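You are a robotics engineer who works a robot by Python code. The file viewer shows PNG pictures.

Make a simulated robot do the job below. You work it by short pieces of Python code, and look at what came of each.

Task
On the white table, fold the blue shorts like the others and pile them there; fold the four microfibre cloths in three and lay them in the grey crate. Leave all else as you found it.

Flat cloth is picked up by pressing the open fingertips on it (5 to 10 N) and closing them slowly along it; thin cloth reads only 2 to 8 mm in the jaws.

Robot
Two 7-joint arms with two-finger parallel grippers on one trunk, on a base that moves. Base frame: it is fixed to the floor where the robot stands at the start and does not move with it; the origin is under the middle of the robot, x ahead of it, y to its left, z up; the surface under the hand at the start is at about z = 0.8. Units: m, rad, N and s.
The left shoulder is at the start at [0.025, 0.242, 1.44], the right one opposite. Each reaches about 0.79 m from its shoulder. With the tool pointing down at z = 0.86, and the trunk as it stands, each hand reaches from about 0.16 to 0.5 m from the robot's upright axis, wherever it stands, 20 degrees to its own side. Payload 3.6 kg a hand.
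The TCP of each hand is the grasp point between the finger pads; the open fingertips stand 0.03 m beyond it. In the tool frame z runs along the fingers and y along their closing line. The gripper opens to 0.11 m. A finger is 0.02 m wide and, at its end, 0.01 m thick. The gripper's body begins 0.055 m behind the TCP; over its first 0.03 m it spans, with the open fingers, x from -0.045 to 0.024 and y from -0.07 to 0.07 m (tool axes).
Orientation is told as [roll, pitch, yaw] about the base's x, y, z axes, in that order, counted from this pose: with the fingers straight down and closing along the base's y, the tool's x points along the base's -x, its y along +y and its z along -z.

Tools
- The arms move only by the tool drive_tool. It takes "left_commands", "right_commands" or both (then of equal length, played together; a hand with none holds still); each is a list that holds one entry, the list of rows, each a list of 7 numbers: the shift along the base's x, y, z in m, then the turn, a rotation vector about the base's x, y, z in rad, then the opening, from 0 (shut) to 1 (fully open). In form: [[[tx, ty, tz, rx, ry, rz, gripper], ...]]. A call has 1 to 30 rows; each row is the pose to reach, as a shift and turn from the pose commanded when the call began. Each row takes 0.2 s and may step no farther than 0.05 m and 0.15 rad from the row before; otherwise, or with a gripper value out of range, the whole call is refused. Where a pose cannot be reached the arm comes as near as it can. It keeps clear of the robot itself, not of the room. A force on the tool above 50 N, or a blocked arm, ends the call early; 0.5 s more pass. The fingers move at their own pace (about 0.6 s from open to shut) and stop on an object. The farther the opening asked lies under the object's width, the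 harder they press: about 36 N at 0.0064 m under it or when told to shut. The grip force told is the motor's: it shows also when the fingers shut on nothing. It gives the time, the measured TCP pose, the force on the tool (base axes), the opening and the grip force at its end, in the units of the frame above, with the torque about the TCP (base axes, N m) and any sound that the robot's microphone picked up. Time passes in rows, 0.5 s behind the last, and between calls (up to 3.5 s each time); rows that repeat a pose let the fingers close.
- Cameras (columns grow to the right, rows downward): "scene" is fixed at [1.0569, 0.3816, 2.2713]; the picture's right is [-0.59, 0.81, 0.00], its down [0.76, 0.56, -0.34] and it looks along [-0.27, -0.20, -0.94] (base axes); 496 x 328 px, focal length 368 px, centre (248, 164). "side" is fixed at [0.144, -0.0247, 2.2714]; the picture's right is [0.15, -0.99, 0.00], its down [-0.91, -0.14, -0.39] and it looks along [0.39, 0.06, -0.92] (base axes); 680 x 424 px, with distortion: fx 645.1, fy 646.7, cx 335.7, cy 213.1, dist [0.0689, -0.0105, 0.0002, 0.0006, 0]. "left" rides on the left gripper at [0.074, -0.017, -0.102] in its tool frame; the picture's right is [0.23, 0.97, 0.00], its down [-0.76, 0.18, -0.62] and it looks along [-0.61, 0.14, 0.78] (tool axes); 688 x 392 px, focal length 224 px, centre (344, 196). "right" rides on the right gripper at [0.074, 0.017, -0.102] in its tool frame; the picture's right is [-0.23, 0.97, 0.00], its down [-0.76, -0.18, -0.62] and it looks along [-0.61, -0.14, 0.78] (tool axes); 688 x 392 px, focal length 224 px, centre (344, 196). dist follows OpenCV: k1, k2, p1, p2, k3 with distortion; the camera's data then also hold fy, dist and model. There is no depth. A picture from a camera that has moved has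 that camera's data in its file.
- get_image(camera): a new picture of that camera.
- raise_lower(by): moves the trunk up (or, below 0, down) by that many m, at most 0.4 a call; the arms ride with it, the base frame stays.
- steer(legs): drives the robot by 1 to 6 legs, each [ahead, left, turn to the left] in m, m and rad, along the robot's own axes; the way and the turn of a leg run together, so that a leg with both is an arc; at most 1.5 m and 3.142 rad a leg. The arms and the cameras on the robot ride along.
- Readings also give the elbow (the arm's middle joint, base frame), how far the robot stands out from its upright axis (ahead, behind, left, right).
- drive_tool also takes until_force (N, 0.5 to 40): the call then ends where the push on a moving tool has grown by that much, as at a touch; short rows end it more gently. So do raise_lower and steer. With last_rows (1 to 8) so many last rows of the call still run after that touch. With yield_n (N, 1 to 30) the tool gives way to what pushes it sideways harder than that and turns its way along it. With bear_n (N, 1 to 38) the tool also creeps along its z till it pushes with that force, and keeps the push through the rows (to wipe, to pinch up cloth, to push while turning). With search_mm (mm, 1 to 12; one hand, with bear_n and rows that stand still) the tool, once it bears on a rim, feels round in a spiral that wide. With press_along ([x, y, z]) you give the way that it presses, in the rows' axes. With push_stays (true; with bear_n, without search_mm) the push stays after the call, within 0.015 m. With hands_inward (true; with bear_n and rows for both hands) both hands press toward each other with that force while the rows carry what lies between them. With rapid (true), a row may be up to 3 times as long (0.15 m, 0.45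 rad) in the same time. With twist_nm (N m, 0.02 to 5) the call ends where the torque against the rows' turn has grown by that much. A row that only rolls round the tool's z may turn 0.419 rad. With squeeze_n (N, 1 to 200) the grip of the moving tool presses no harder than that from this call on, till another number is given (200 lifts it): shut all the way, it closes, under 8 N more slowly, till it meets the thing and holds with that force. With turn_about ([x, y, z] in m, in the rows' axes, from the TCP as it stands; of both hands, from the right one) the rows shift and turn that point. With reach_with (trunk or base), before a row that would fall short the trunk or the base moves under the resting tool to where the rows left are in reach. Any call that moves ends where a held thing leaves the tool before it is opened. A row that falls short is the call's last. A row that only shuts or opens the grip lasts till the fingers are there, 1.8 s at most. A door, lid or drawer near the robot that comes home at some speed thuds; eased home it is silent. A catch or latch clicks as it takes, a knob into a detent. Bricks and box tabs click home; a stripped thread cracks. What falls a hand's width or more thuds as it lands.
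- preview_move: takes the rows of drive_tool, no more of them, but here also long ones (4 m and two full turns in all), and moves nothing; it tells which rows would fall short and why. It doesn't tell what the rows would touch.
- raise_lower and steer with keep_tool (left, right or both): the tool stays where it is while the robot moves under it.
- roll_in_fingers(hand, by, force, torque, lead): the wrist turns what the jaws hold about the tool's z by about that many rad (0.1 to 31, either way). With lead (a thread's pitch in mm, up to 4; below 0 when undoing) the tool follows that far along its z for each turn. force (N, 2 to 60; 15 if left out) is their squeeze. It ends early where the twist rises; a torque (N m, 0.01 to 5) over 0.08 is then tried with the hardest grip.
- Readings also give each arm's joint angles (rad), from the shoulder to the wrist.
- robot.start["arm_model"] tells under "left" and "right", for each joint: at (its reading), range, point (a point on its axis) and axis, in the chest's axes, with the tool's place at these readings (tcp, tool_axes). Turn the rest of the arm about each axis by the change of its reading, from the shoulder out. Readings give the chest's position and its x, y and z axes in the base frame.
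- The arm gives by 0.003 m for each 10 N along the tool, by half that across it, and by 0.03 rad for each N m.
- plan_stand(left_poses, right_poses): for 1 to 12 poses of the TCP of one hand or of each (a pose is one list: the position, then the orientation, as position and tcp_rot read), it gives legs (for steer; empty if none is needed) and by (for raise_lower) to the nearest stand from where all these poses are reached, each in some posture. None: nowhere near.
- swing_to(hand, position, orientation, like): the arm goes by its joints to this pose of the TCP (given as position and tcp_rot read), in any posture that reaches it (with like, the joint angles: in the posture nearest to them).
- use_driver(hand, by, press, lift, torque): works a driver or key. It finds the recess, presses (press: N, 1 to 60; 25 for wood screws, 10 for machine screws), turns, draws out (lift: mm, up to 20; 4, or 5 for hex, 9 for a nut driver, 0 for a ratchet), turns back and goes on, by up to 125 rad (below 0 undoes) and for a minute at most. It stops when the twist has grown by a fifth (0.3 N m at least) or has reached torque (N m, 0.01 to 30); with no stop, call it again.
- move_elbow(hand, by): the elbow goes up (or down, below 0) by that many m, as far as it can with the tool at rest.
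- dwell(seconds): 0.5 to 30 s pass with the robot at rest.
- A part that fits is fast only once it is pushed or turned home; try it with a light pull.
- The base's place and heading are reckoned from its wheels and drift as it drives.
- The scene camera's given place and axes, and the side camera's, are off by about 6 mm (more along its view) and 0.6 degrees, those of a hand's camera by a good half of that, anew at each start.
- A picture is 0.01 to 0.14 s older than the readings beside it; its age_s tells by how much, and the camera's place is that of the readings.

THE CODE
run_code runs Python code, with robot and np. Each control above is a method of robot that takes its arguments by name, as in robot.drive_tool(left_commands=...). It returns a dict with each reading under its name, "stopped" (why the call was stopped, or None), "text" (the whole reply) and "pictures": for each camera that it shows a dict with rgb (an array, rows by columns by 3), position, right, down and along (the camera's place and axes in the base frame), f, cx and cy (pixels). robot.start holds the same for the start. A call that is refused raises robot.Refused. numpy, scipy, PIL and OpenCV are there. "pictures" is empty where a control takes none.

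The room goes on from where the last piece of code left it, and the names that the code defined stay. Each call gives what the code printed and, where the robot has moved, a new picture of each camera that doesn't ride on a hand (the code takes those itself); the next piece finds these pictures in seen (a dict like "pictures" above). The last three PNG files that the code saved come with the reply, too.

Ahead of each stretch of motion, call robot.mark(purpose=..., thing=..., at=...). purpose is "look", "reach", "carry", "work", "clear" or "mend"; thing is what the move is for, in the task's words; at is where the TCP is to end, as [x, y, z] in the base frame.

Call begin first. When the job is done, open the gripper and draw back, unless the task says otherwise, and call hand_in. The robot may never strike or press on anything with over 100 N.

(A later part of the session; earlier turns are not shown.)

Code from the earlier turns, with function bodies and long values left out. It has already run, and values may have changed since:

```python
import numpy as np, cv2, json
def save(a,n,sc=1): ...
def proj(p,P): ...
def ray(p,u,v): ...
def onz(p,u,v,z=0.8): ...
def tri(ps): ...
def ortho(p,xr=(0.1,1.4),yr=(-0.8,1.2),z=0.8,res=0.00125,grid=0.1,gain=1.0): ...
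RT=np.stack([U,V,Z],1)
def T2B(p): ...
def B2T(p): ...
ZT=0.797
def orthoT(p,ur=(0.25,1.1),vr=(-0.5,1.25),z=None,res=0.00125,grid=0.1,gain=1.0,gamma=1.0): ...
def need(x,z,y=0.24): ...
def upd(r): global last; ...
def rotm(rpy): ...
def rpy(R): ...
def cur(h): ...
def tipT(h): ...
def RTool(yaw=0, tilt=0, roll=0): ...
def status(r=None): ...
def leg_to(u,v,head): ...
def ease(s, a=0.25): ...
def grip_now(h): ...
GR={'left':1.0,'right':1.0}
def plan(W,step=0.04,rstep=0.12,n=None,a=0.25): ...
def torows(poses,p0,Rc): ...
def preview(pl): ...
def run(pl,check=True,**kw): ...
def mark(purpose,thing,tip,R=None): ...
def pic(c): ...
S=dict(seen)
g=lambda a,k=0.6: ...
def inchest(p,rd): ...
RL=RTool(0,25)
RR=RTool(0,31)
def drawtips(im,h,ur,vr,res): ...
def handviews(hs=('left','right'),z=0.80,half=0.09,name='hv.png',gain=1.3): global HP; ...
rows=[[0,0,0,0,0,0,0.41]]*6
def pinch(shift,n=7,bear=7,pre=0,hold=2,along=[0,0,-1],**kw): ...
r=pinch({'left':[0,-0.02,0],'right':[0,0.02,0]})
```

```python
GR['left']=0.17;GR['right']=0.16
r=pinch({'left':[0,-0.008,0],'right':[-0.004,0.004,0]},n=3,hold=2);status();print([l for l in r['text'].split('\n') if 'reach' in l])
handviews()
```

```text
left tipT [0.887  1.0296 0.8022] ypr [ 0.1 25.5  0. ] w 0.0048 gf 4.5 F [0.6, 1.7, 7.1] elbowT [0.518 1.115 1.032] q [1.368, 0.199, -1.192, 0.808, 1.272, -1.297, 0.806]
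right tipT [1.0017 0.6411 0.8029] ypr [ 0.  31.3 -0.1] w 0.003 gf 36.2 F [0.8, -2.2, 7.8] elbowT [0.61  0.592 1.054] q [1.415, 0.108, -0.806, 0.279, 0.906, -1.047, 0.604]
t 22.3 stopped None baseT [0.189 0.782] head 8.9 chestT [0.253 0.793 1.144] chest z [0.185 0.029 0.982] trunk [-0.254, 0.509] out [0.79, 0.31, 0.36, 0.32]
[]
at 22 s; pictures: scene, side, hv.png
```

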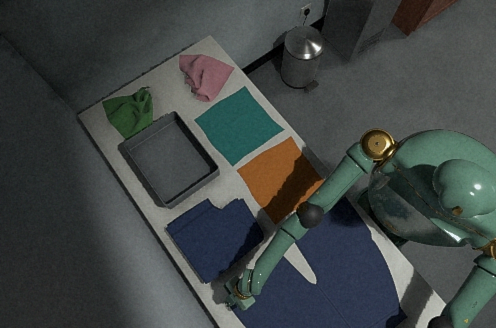

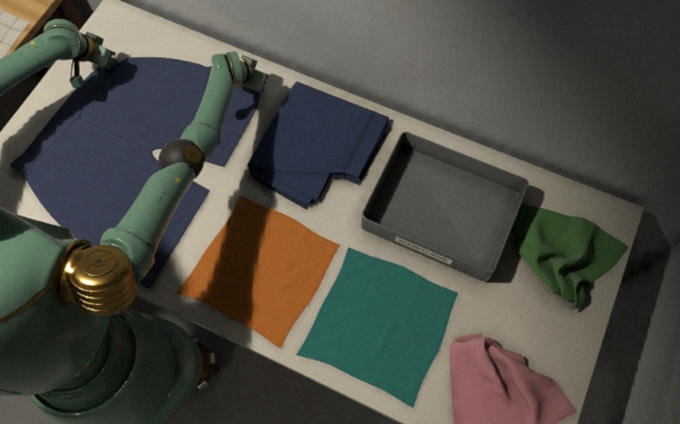

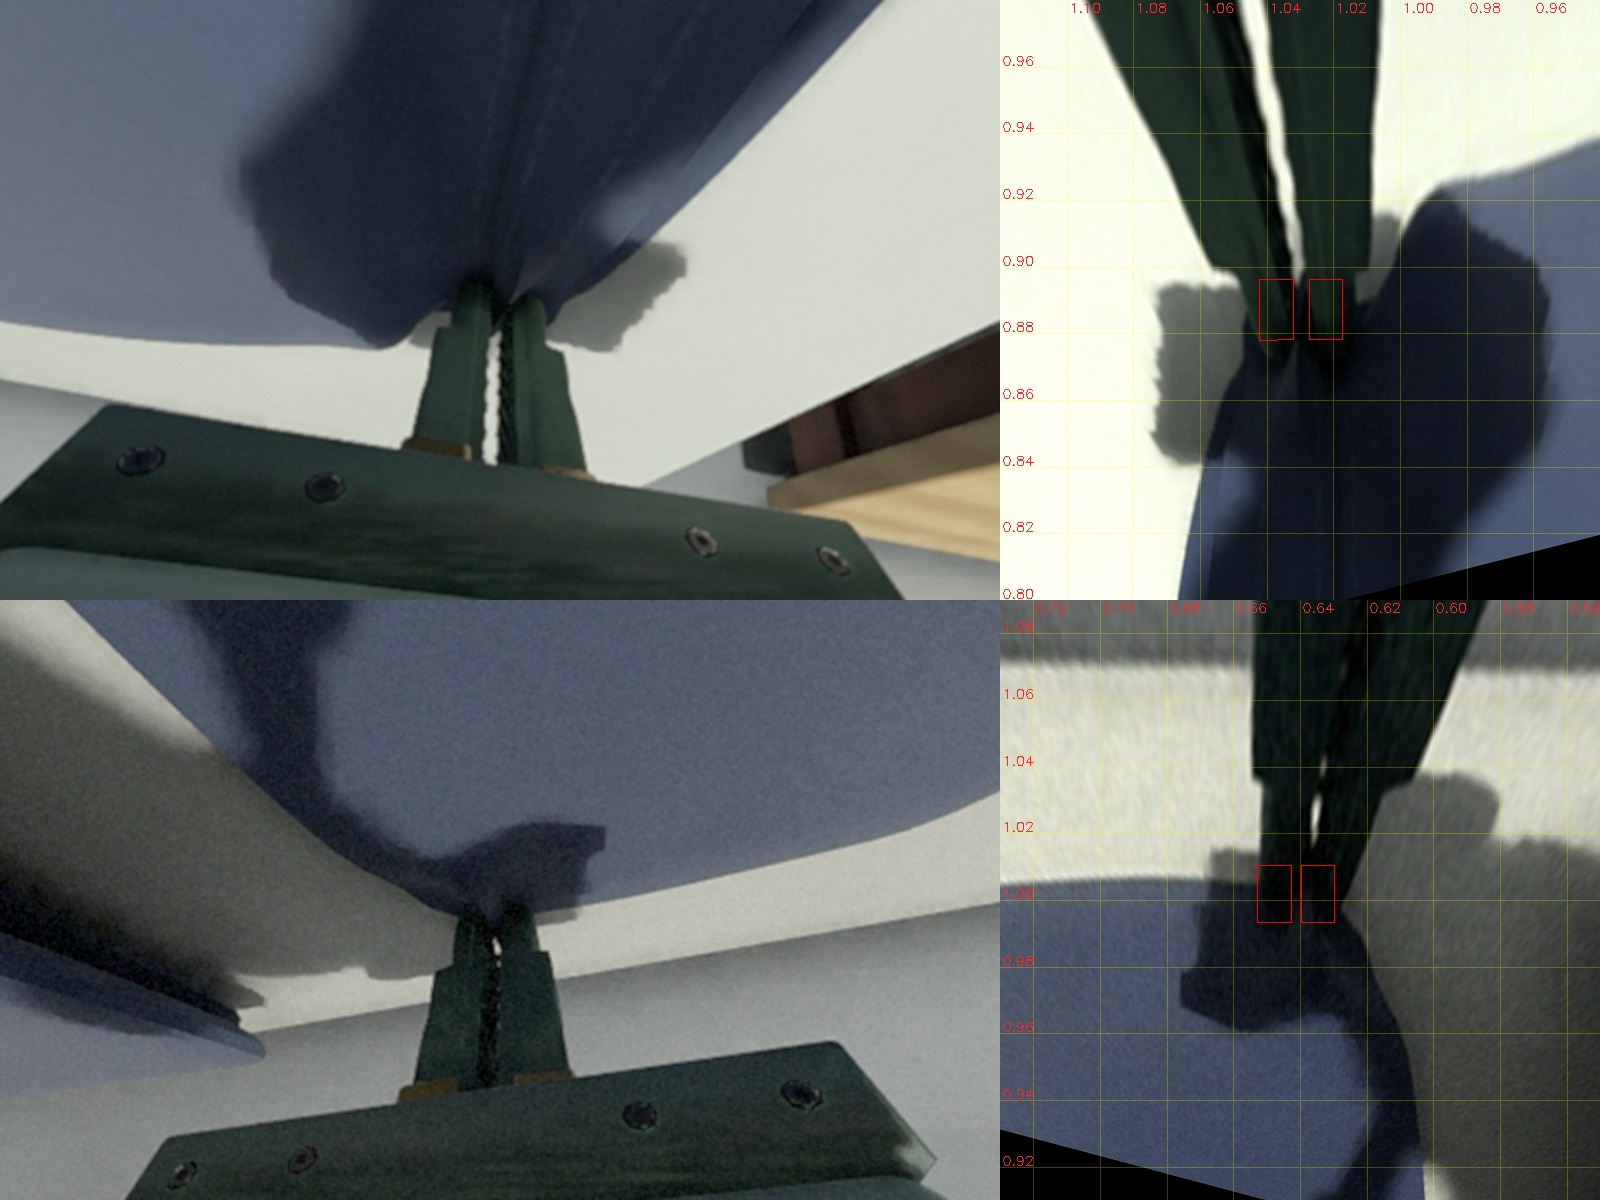

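```python
UF=0.695
def arcpts(r,a0,a1,v0,v1,R,n=4,g=0.0,zb=0.803,uf=None,k=1.0):
    uf=UF if uf is None else uf
    return [([uf+r*np.cos(np.radians(a)),v,zb+k*r*np.sin(np.radians(a))],R,g) for a,v in zip(np.linspace(a0,a1,n+1)[1:],np.linspace(v0,v1,n+1)[1:])]
WL=arcpts(0.184,0,47,1.0296,1.026,RL);WR=arcpts(0.294,0,65,0.641,0.646,RR)
r=run(plan({'left':WL,'right':WR},step=0.032));status()
handviews()
```

```text
left tipT [0.8207 1.0262 0.9337] ypr [-0.1 24.9 -0.1] w 0.0027 gf 36.3 F [-0.1, -0.4, -0.4] elbowT [0.498 1.192 1.072] q [1.478, 0.457, -1.148, 1.426, 1.546, -1.791, 1.255]
right tipT [0.8182 0.6459 1.0651] ypr [ 0.2 30.7  0. ] w 0.003 gf 36.0 F [0.1, -0.1, -1.1] elbowT [0.593 0.429 1.098] q [1.52, 0.648, -0.862, 1.798, 1.904, -2.443, 1.911]
t 25.4 stopped None baseT [0.189 0.782] head 8.9 chestT [0.254 0.793 1.145] chest z [0.186 0.029 0.982] trunk [-0.257, 0.506] out [0.67, 0.31, 0.43, 0.49]
at 26 s; pictures: scene, side, hv.png
```

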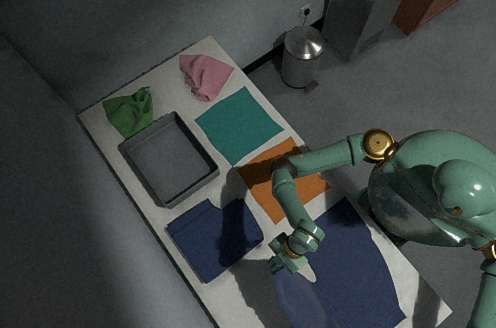

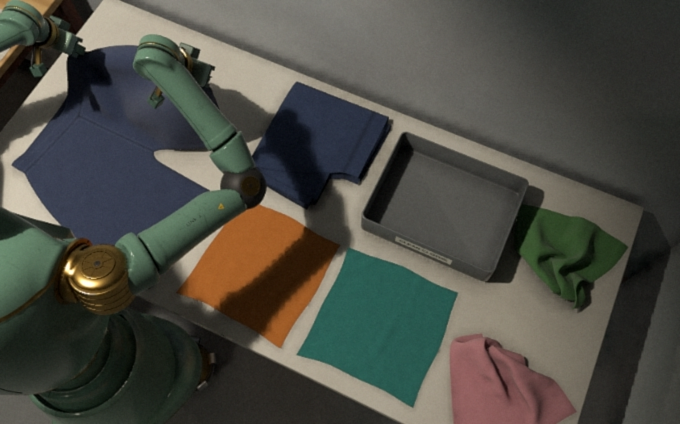

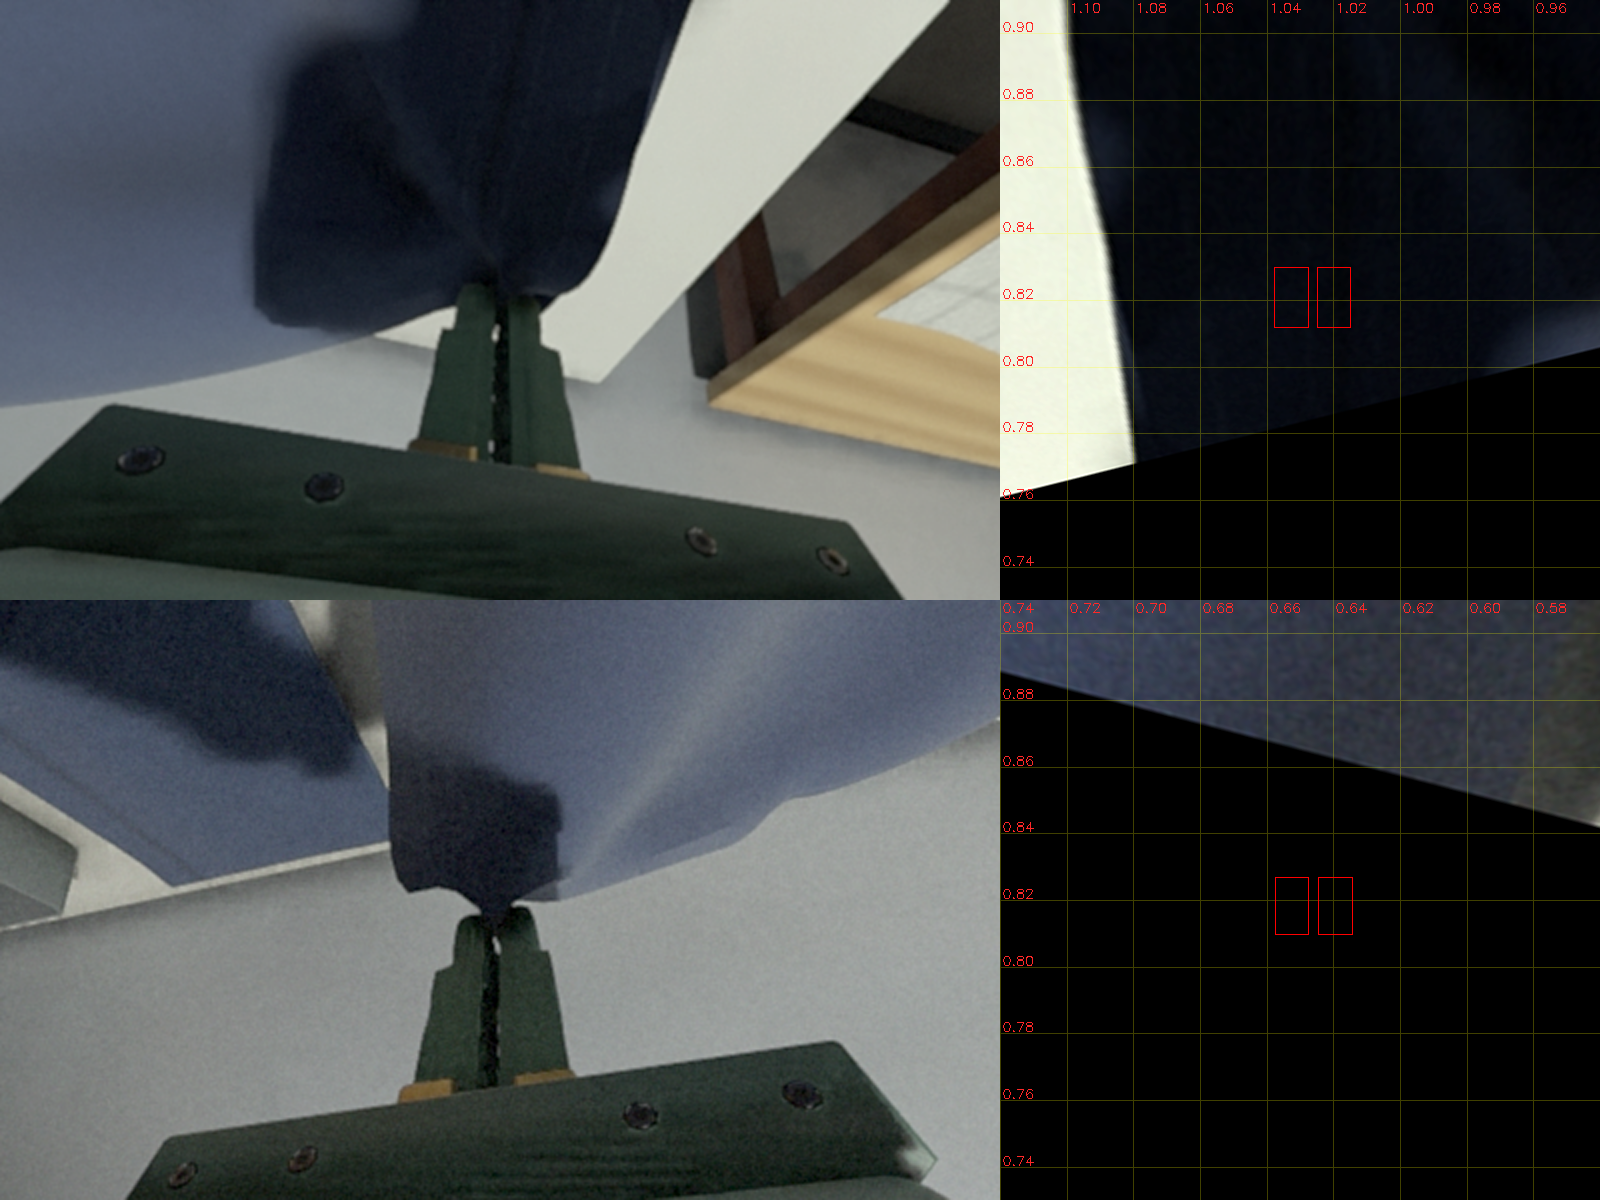

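```python
lg=leg_to(0.189-0.245,0.782,8.9);print(lg)
r=upd(robot.steer(legs=[lg]));status()
def views(ur=(0.28,1.08),vr=(0.2,1.2),res=0.00125,gain=1.5,name='v.png',z=None,grid=0.05):
    global S
    S={c:pic(c) for c in('side','scene')}
    save(np.hstack([orthoT(S[c],ur,vr,res=res,gain=gain,z=z,grid=grid,gamma=0.8) for c in('side','scene')]),name)
views();handviews(half=0.25)
```

```text
[-0.24249965562306552, 0.03771011837765491, 6.294011637993091e-05]
left tipT [0.5674 1.0268 0.934 ] ypr [-0.1 24.7  0.2] w 0.0027 gf 36.0 F [-0.5, -0.4, -0.6] elbowT [0.245 1.19  1.073] q [1.482, 0.452, -1.15, 1.419, 1.55, -1.794, 1.253]
right tipT [0.5652 0.6466 1.0657] ypr [ 0.4 30.8 -0. ] w 0.003 gf 36.1 F [0.1, 0.2, -0.6] elbowT [0.341 0.429 1.098] q [1.522, 0.648, -0.862, 1.798, 1.902, -2.443, 1.911]
t 30.0 stopped None baseT [-0.067  0.781] head 9.3 chestT [1.000e-03 7.920e-01 1.145e+00] chest z [0.185 0.03  0.982] trunk [-0.258, 0.505] out [0.67, 0.31, 0.43, 0.49]
at 31 s; pictures: scene, side, v.png, hv.png
```

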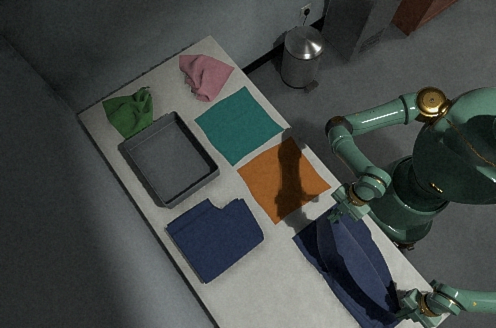

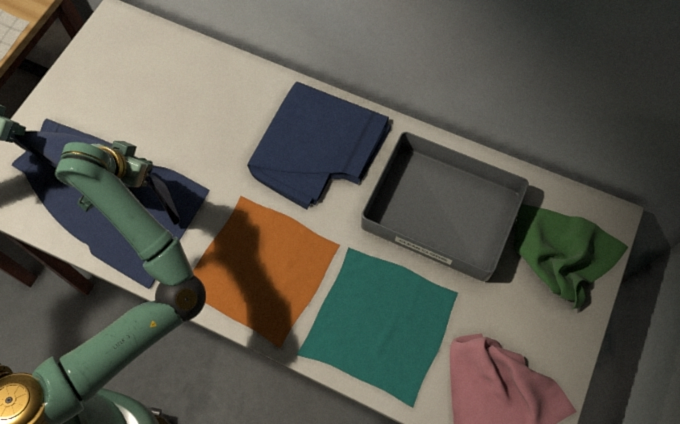

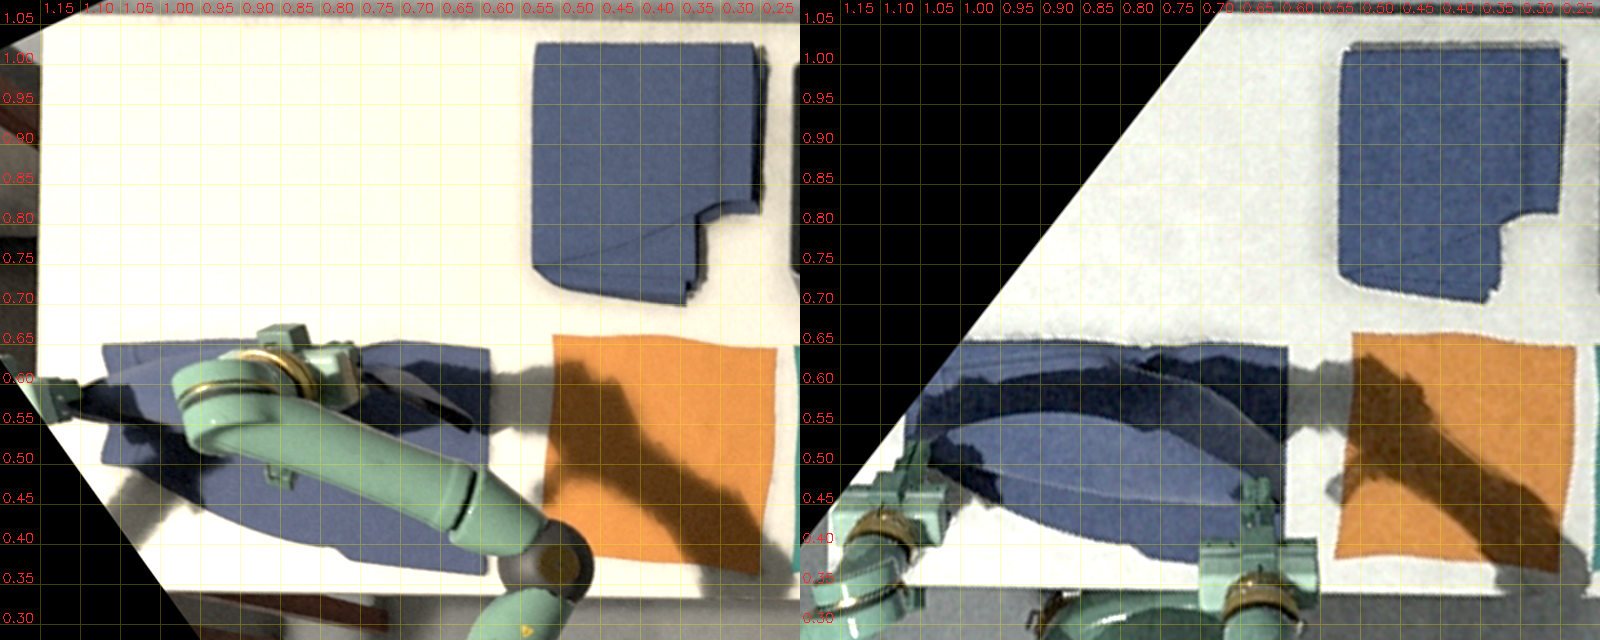

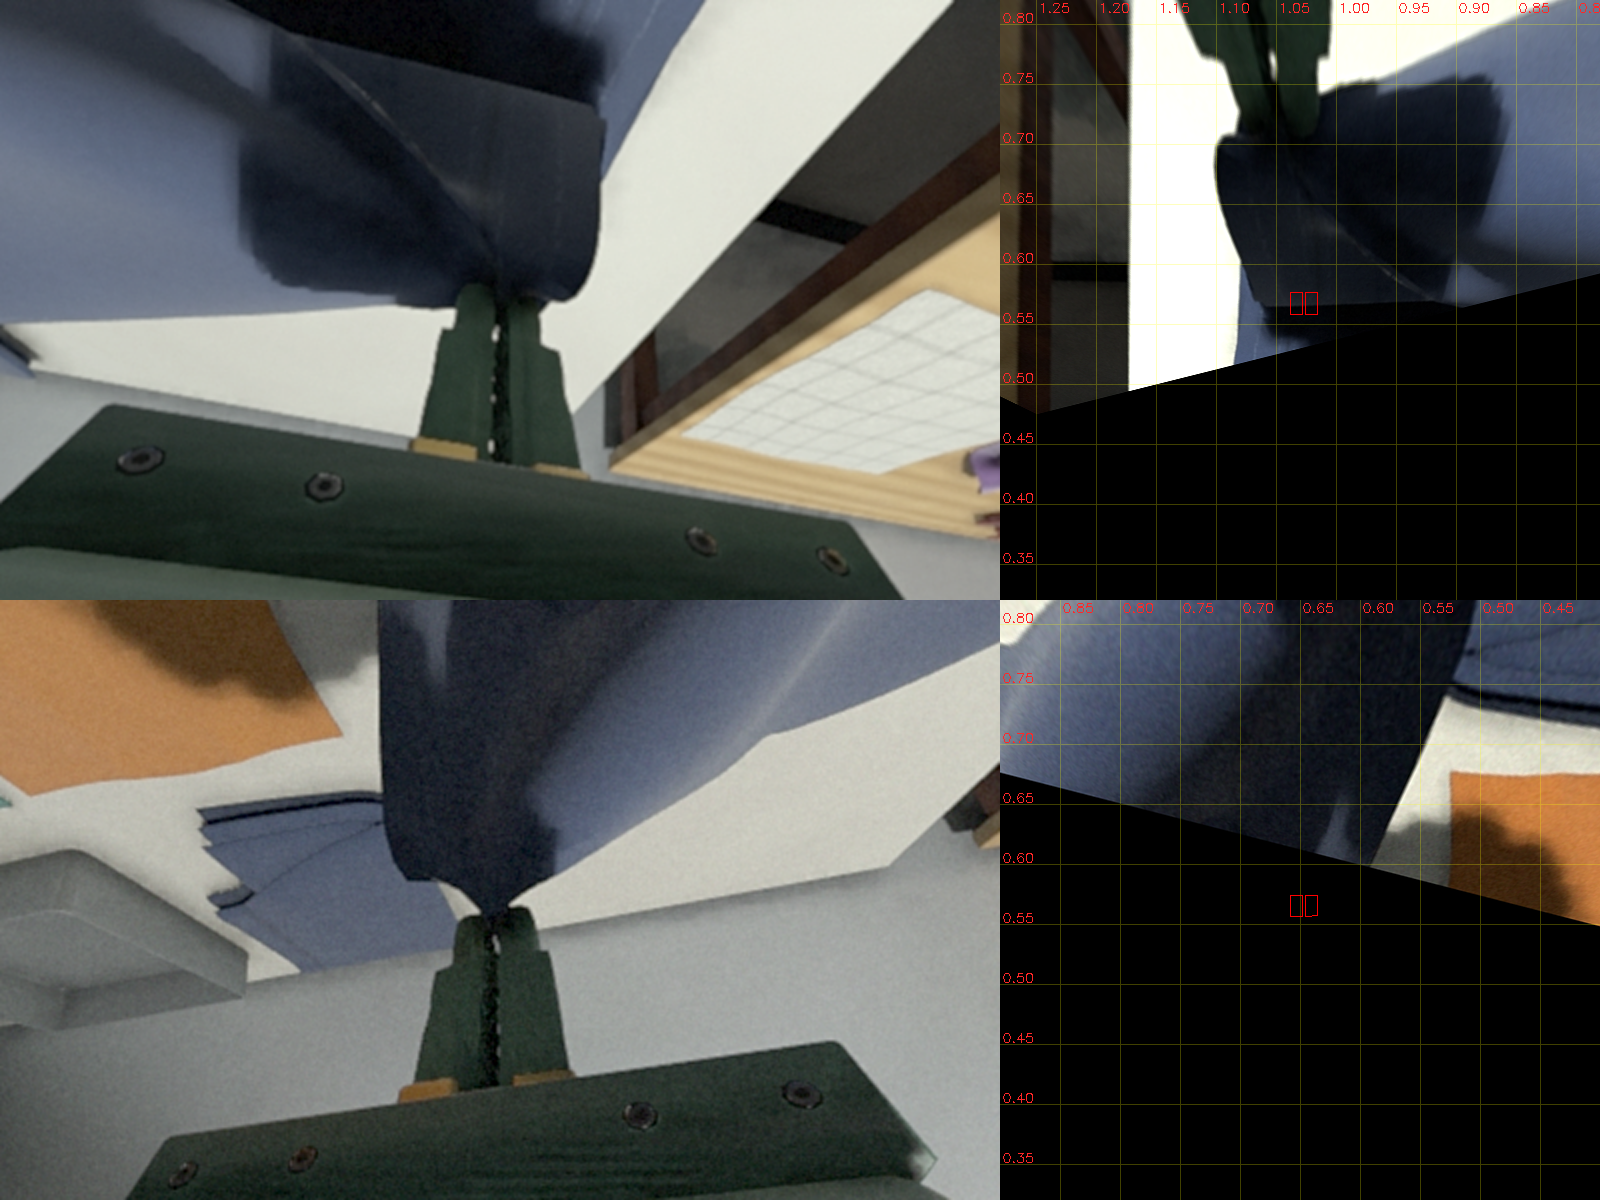

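```python
RL2=RTool(0,42);RR2=RTool(0,40)
mark('mend','blue shorts',[0.705,0.643,1.097],RR2)
pl_=plan({'left':[([0.65,1.028,1.010],RTool(0,38),0),([0.703,1.029,0.983],RL2,0)],'right':[([0.65,0.644,1.128],RTool(0,37),0),([0.703,0.642,1.098],RR2,0)]},step=0.028)
r=run(pl_);status();views();handviews(half=0.25)
```

```text
left tipT [0.7034 1.0293 0.9823] ypr [-0.4 42.   0.5] w 0.0027 gf 35.9 F [-0.3, -0.2, -0.6] elbowT [0.282 1.113 1.1  ] q [1.587, 0.178, -1.077, 0.82, 1.19, -1.299, 0.792]
right tipT [0.7038 0.642  1.0974] ypr [ 0.2 40.  -0.4] w 0.003 gf 35.6 F [0.4, 0.0, -0.6] elbowT [0.366 0.501 1.108] q [1.576, 0.4, -0.721, 1.22, 1.276, -2.012, 1.236]
t 33.2 stopped None baseT [-0.067  0.781] head 9.3 chestT [0.002 0.792 1.144] chest z [0.187 0.03  0.982] trunk [-0.258, 0.505] out [0.81, 0.31, 0.35, 0.42]
at 34 s; pictures: scene, side, v.png, hv.png
```

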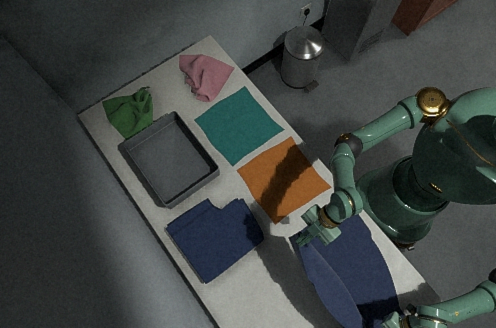

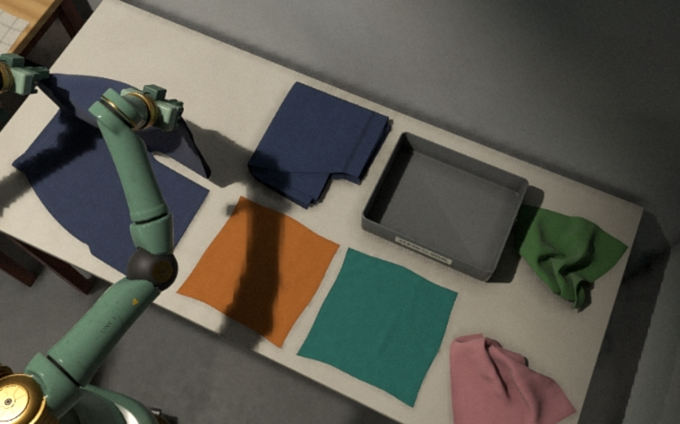

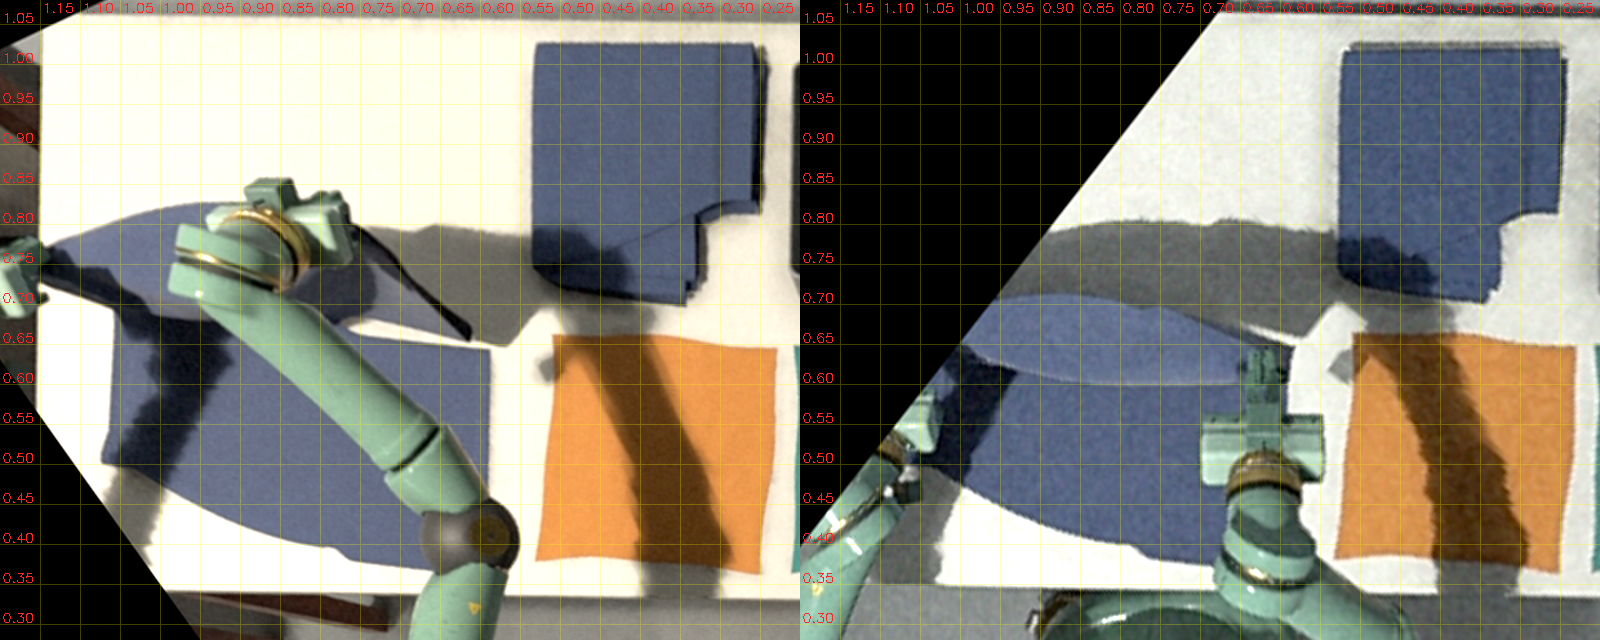

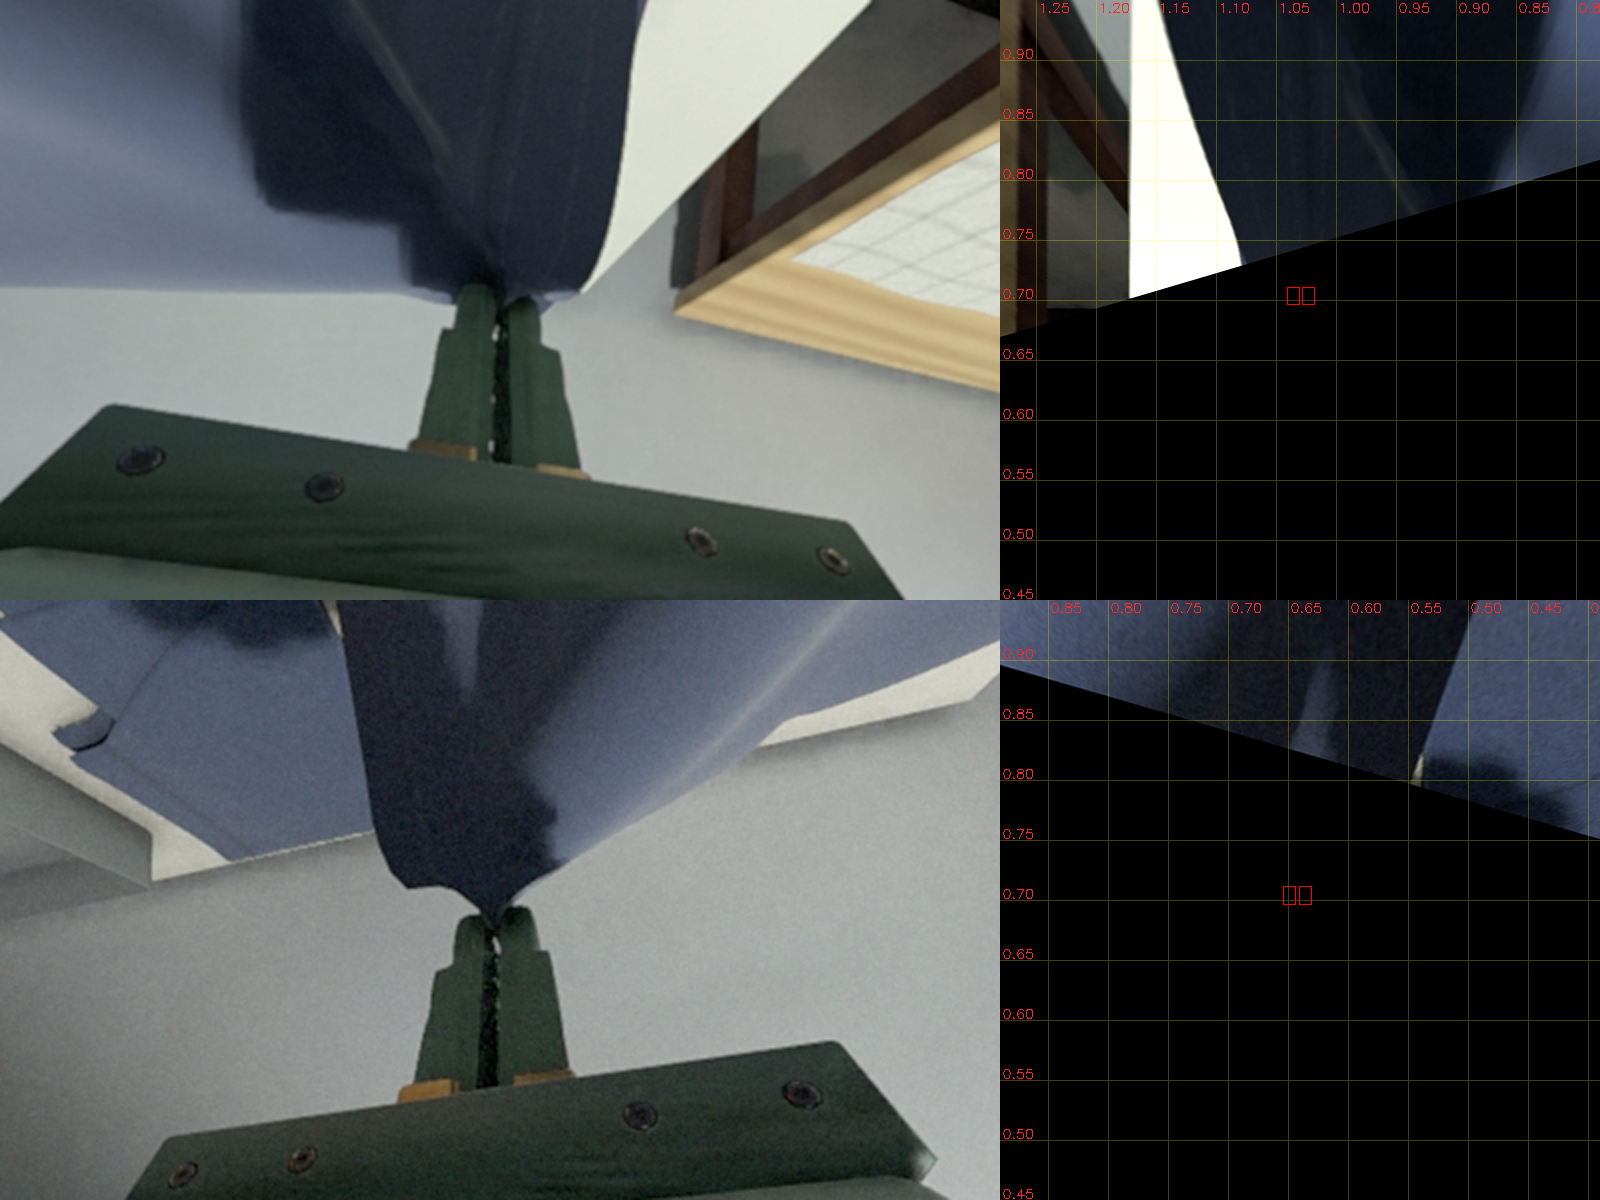

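```python
mark('work','blue shorts',[0.40,0.65,0.815],RR2)
pl_=plan({'left':[([0.675,1.030,0.965],RL2,0),([0.60,1.033,0.893],RL2,0),([0.532,1.037,0.828],RTool(0,40),0)],
          'right':[([0.665,0.643,1.083],RR2,0),([0.55,0.646,0.963],RR2,0),([0.415,0.650,0.828],RR2,0)]},step=0.028)
r=run(pl_);status();views();handviews(half=0.12,gain=2)
```

```text
left tipT [0.5318 1.036  0.8279] ypr [ 0.6 40.  -0.6] w 0.0027 gf 36.2 F [0.1, -0.5, -0.1] elbowT [0.176 1.231 0.992] q [1.127, 0.635, -1.178, 1.737, 0.935, -1.384, 1.319]
right tipT [0.4143 0.6498 0.8291] ypr [-0.2 39.8  0.7] w 0.003 gf 36.3 F [0.6, 0.0, -0.2] elbowT [0.211 0.371 0.94 ] q [0.665, 0.803, -0.986, 2.398, 0.876, -2.072, 1.997]
t 38.4 stopped None baseT [-0.067  0.781] head 9.3 chestT [1.000e-03 7.920e-01 1.144e+00] chest z [0.186 0.03  0.982] trunk [-0.258, 0.505] out [0.64, 0.31, 0.48, 0.52]
at 38 s; pictures: scene, side, v.png, hv.png
```

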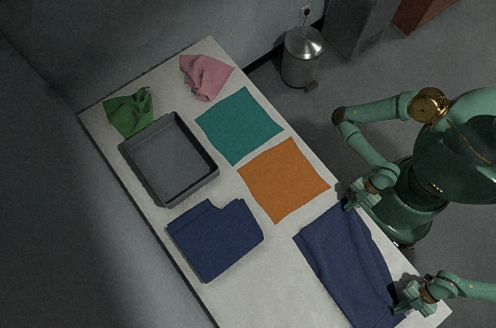

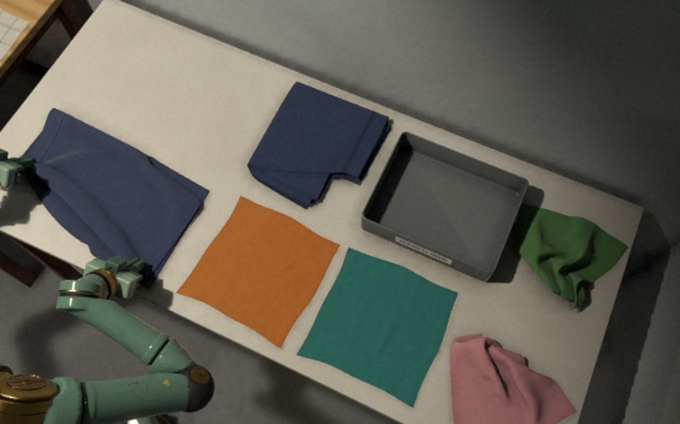

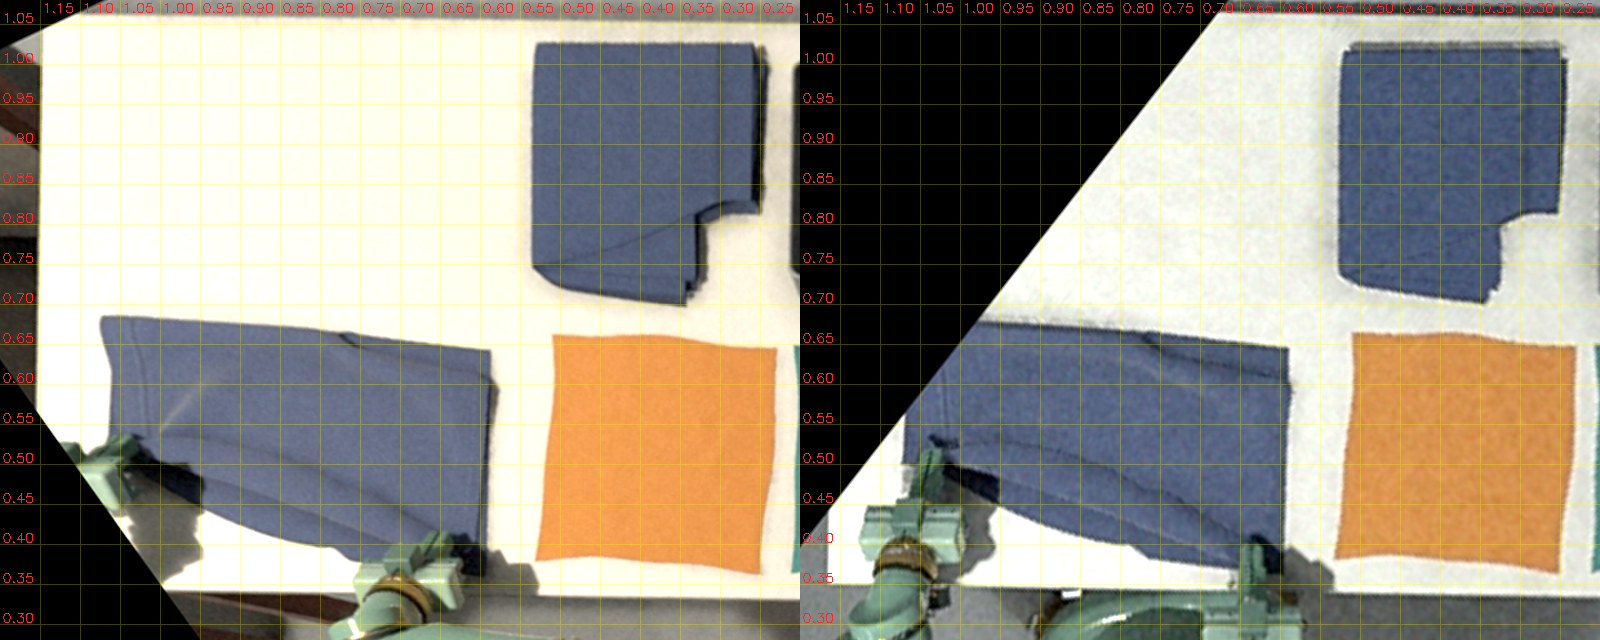

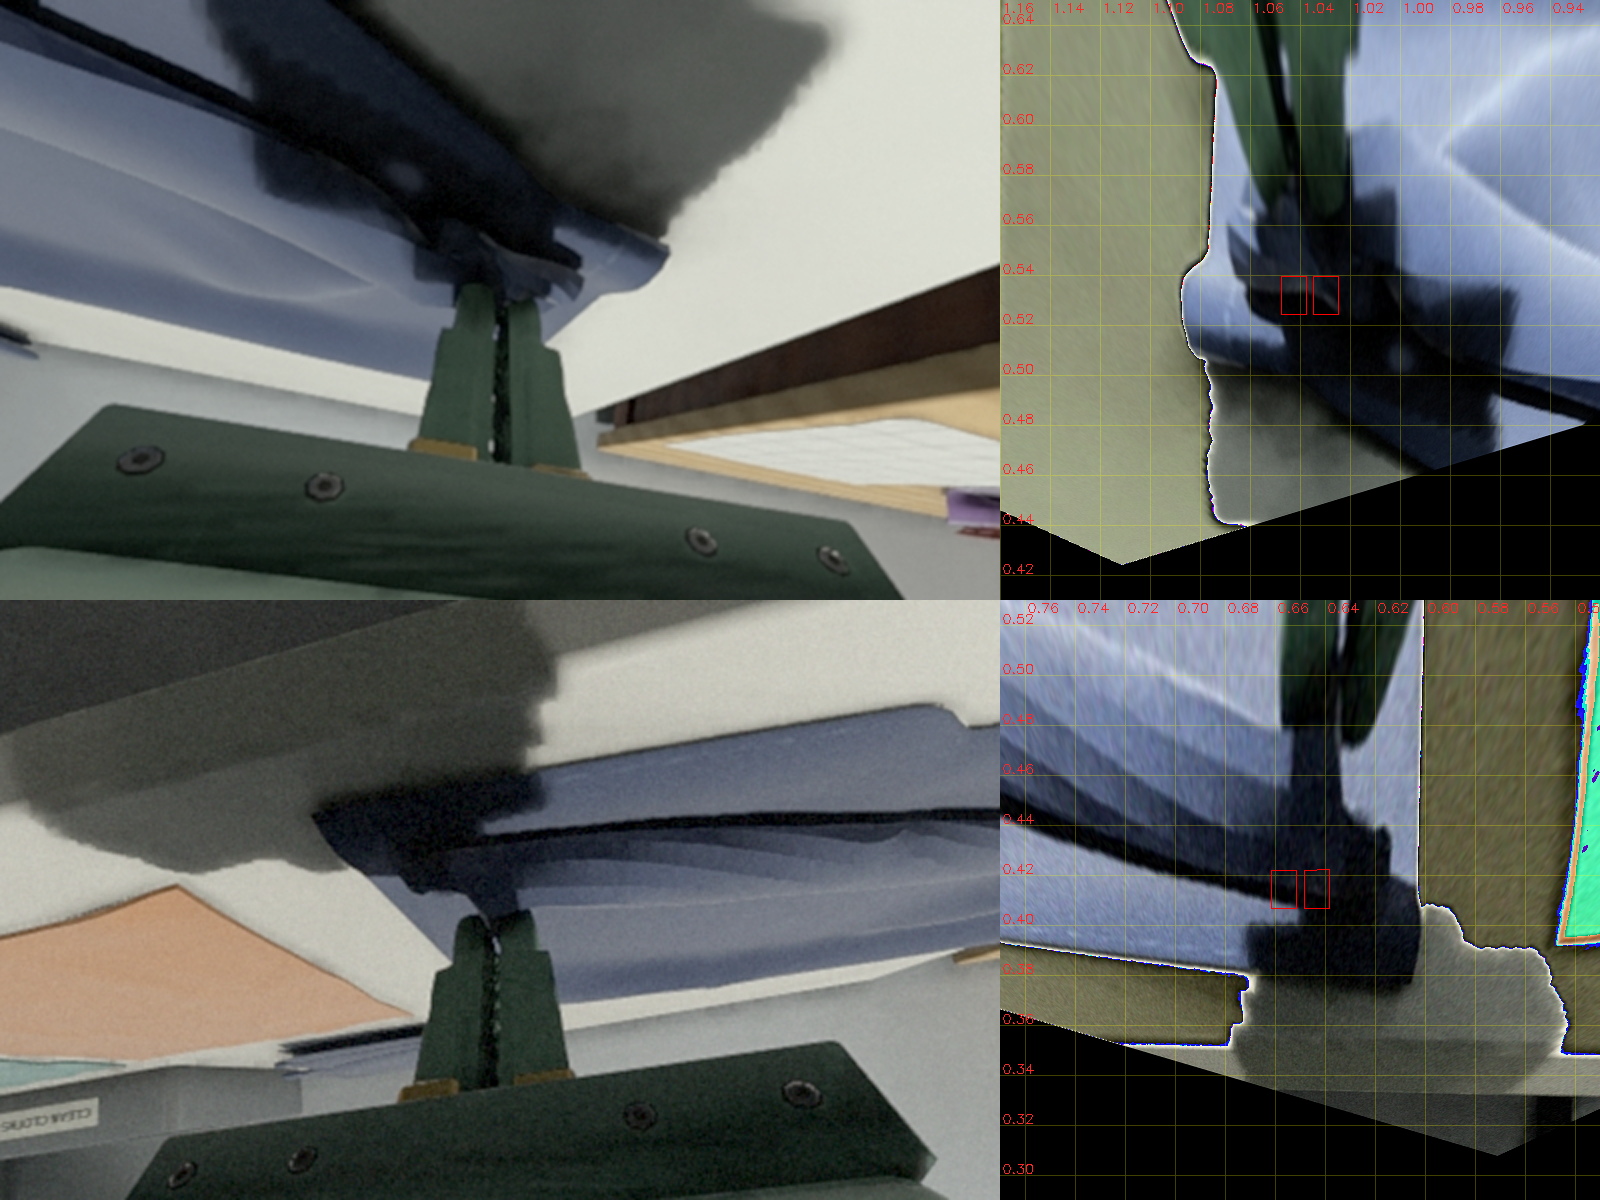

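```python
def orthoT(p,ur=(0.25,1.1),vr=(-0.5,1.25),z=None,res=0.00125,grid=0.1,gain=1.0,gamma=1.0):
    z=ZT if z is None else z
    xs=np.arange(ur[1],ur[0],-res); ys=np.arange(vr[1],vr[0],-res)
    X,Y=np.meshgrid(xs,ys,indexing='ij')
    P=np.stack([X,Y,np.full_like(X,z)],-1)@RT.T
    uv=proj(p,P).astype(np.float32)
    im=cv2.remap(np.ascontiguousarray(p['rgb']),uv[...,0]-0.5,uv[...,1]-0.5,cv2.INTER_CUBIC).astype(float)
    im=np.clip(255*(im*gain/255.)**gamma,0,255).astype(np.uint8)
    if grid:
        ov=im.copy()
        for x in np.arange(np.ceil(ur[0]/grid)*grid,ur[1],grid):
            r=int(round((ur[1]-x)/res)); cv2.line(ov,(0,r),(im.shape[1],r),(255,255,0),1)
            for q in(im,ov): cv2.putText(q,'%.2f'%x,(2,r-2),0,0.45,(255,40,40),1)
        for y in np.arange(np.ceil(vr[0]/grid)*grid,vr[1],grid):
            c=int(round((vr[1]-y)/res)); cv2.line(ov,(c,0),(c,im.shape[0]),(255,255,0),1)
            for q in(im,ov): cv2.putText(q,'%.2f'%y,(c+2,12),0,0.45,(255,40,40),1)
        im=cv2.addWeighted(im,0.8,ov,0.2,0)
    return im
def avgpic(c,n=4):
    ps=[pic(c) for _ in range(n)];q=dict(ps[0]);q['rgb']=np.mean([p['rgb'] for p in ps],0).astype(np.float32);return q
S={c:avgpic(c) for c in('side','scene')}
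save(np.vstack([orthoT(S[c],(0.32,0.72),(0.52,1.14),res=0.0005,gain=2.3,grid=0.05) for c in('side','scene')]),'v.png')
save(np.vstack([np.clip(avgpic(h)['rgb'][:260]*1.8,0,255) for h in('left','right')]),'hands.png',2.3)
```

```text
at 38 s; pictures: v.png, hands.png
```

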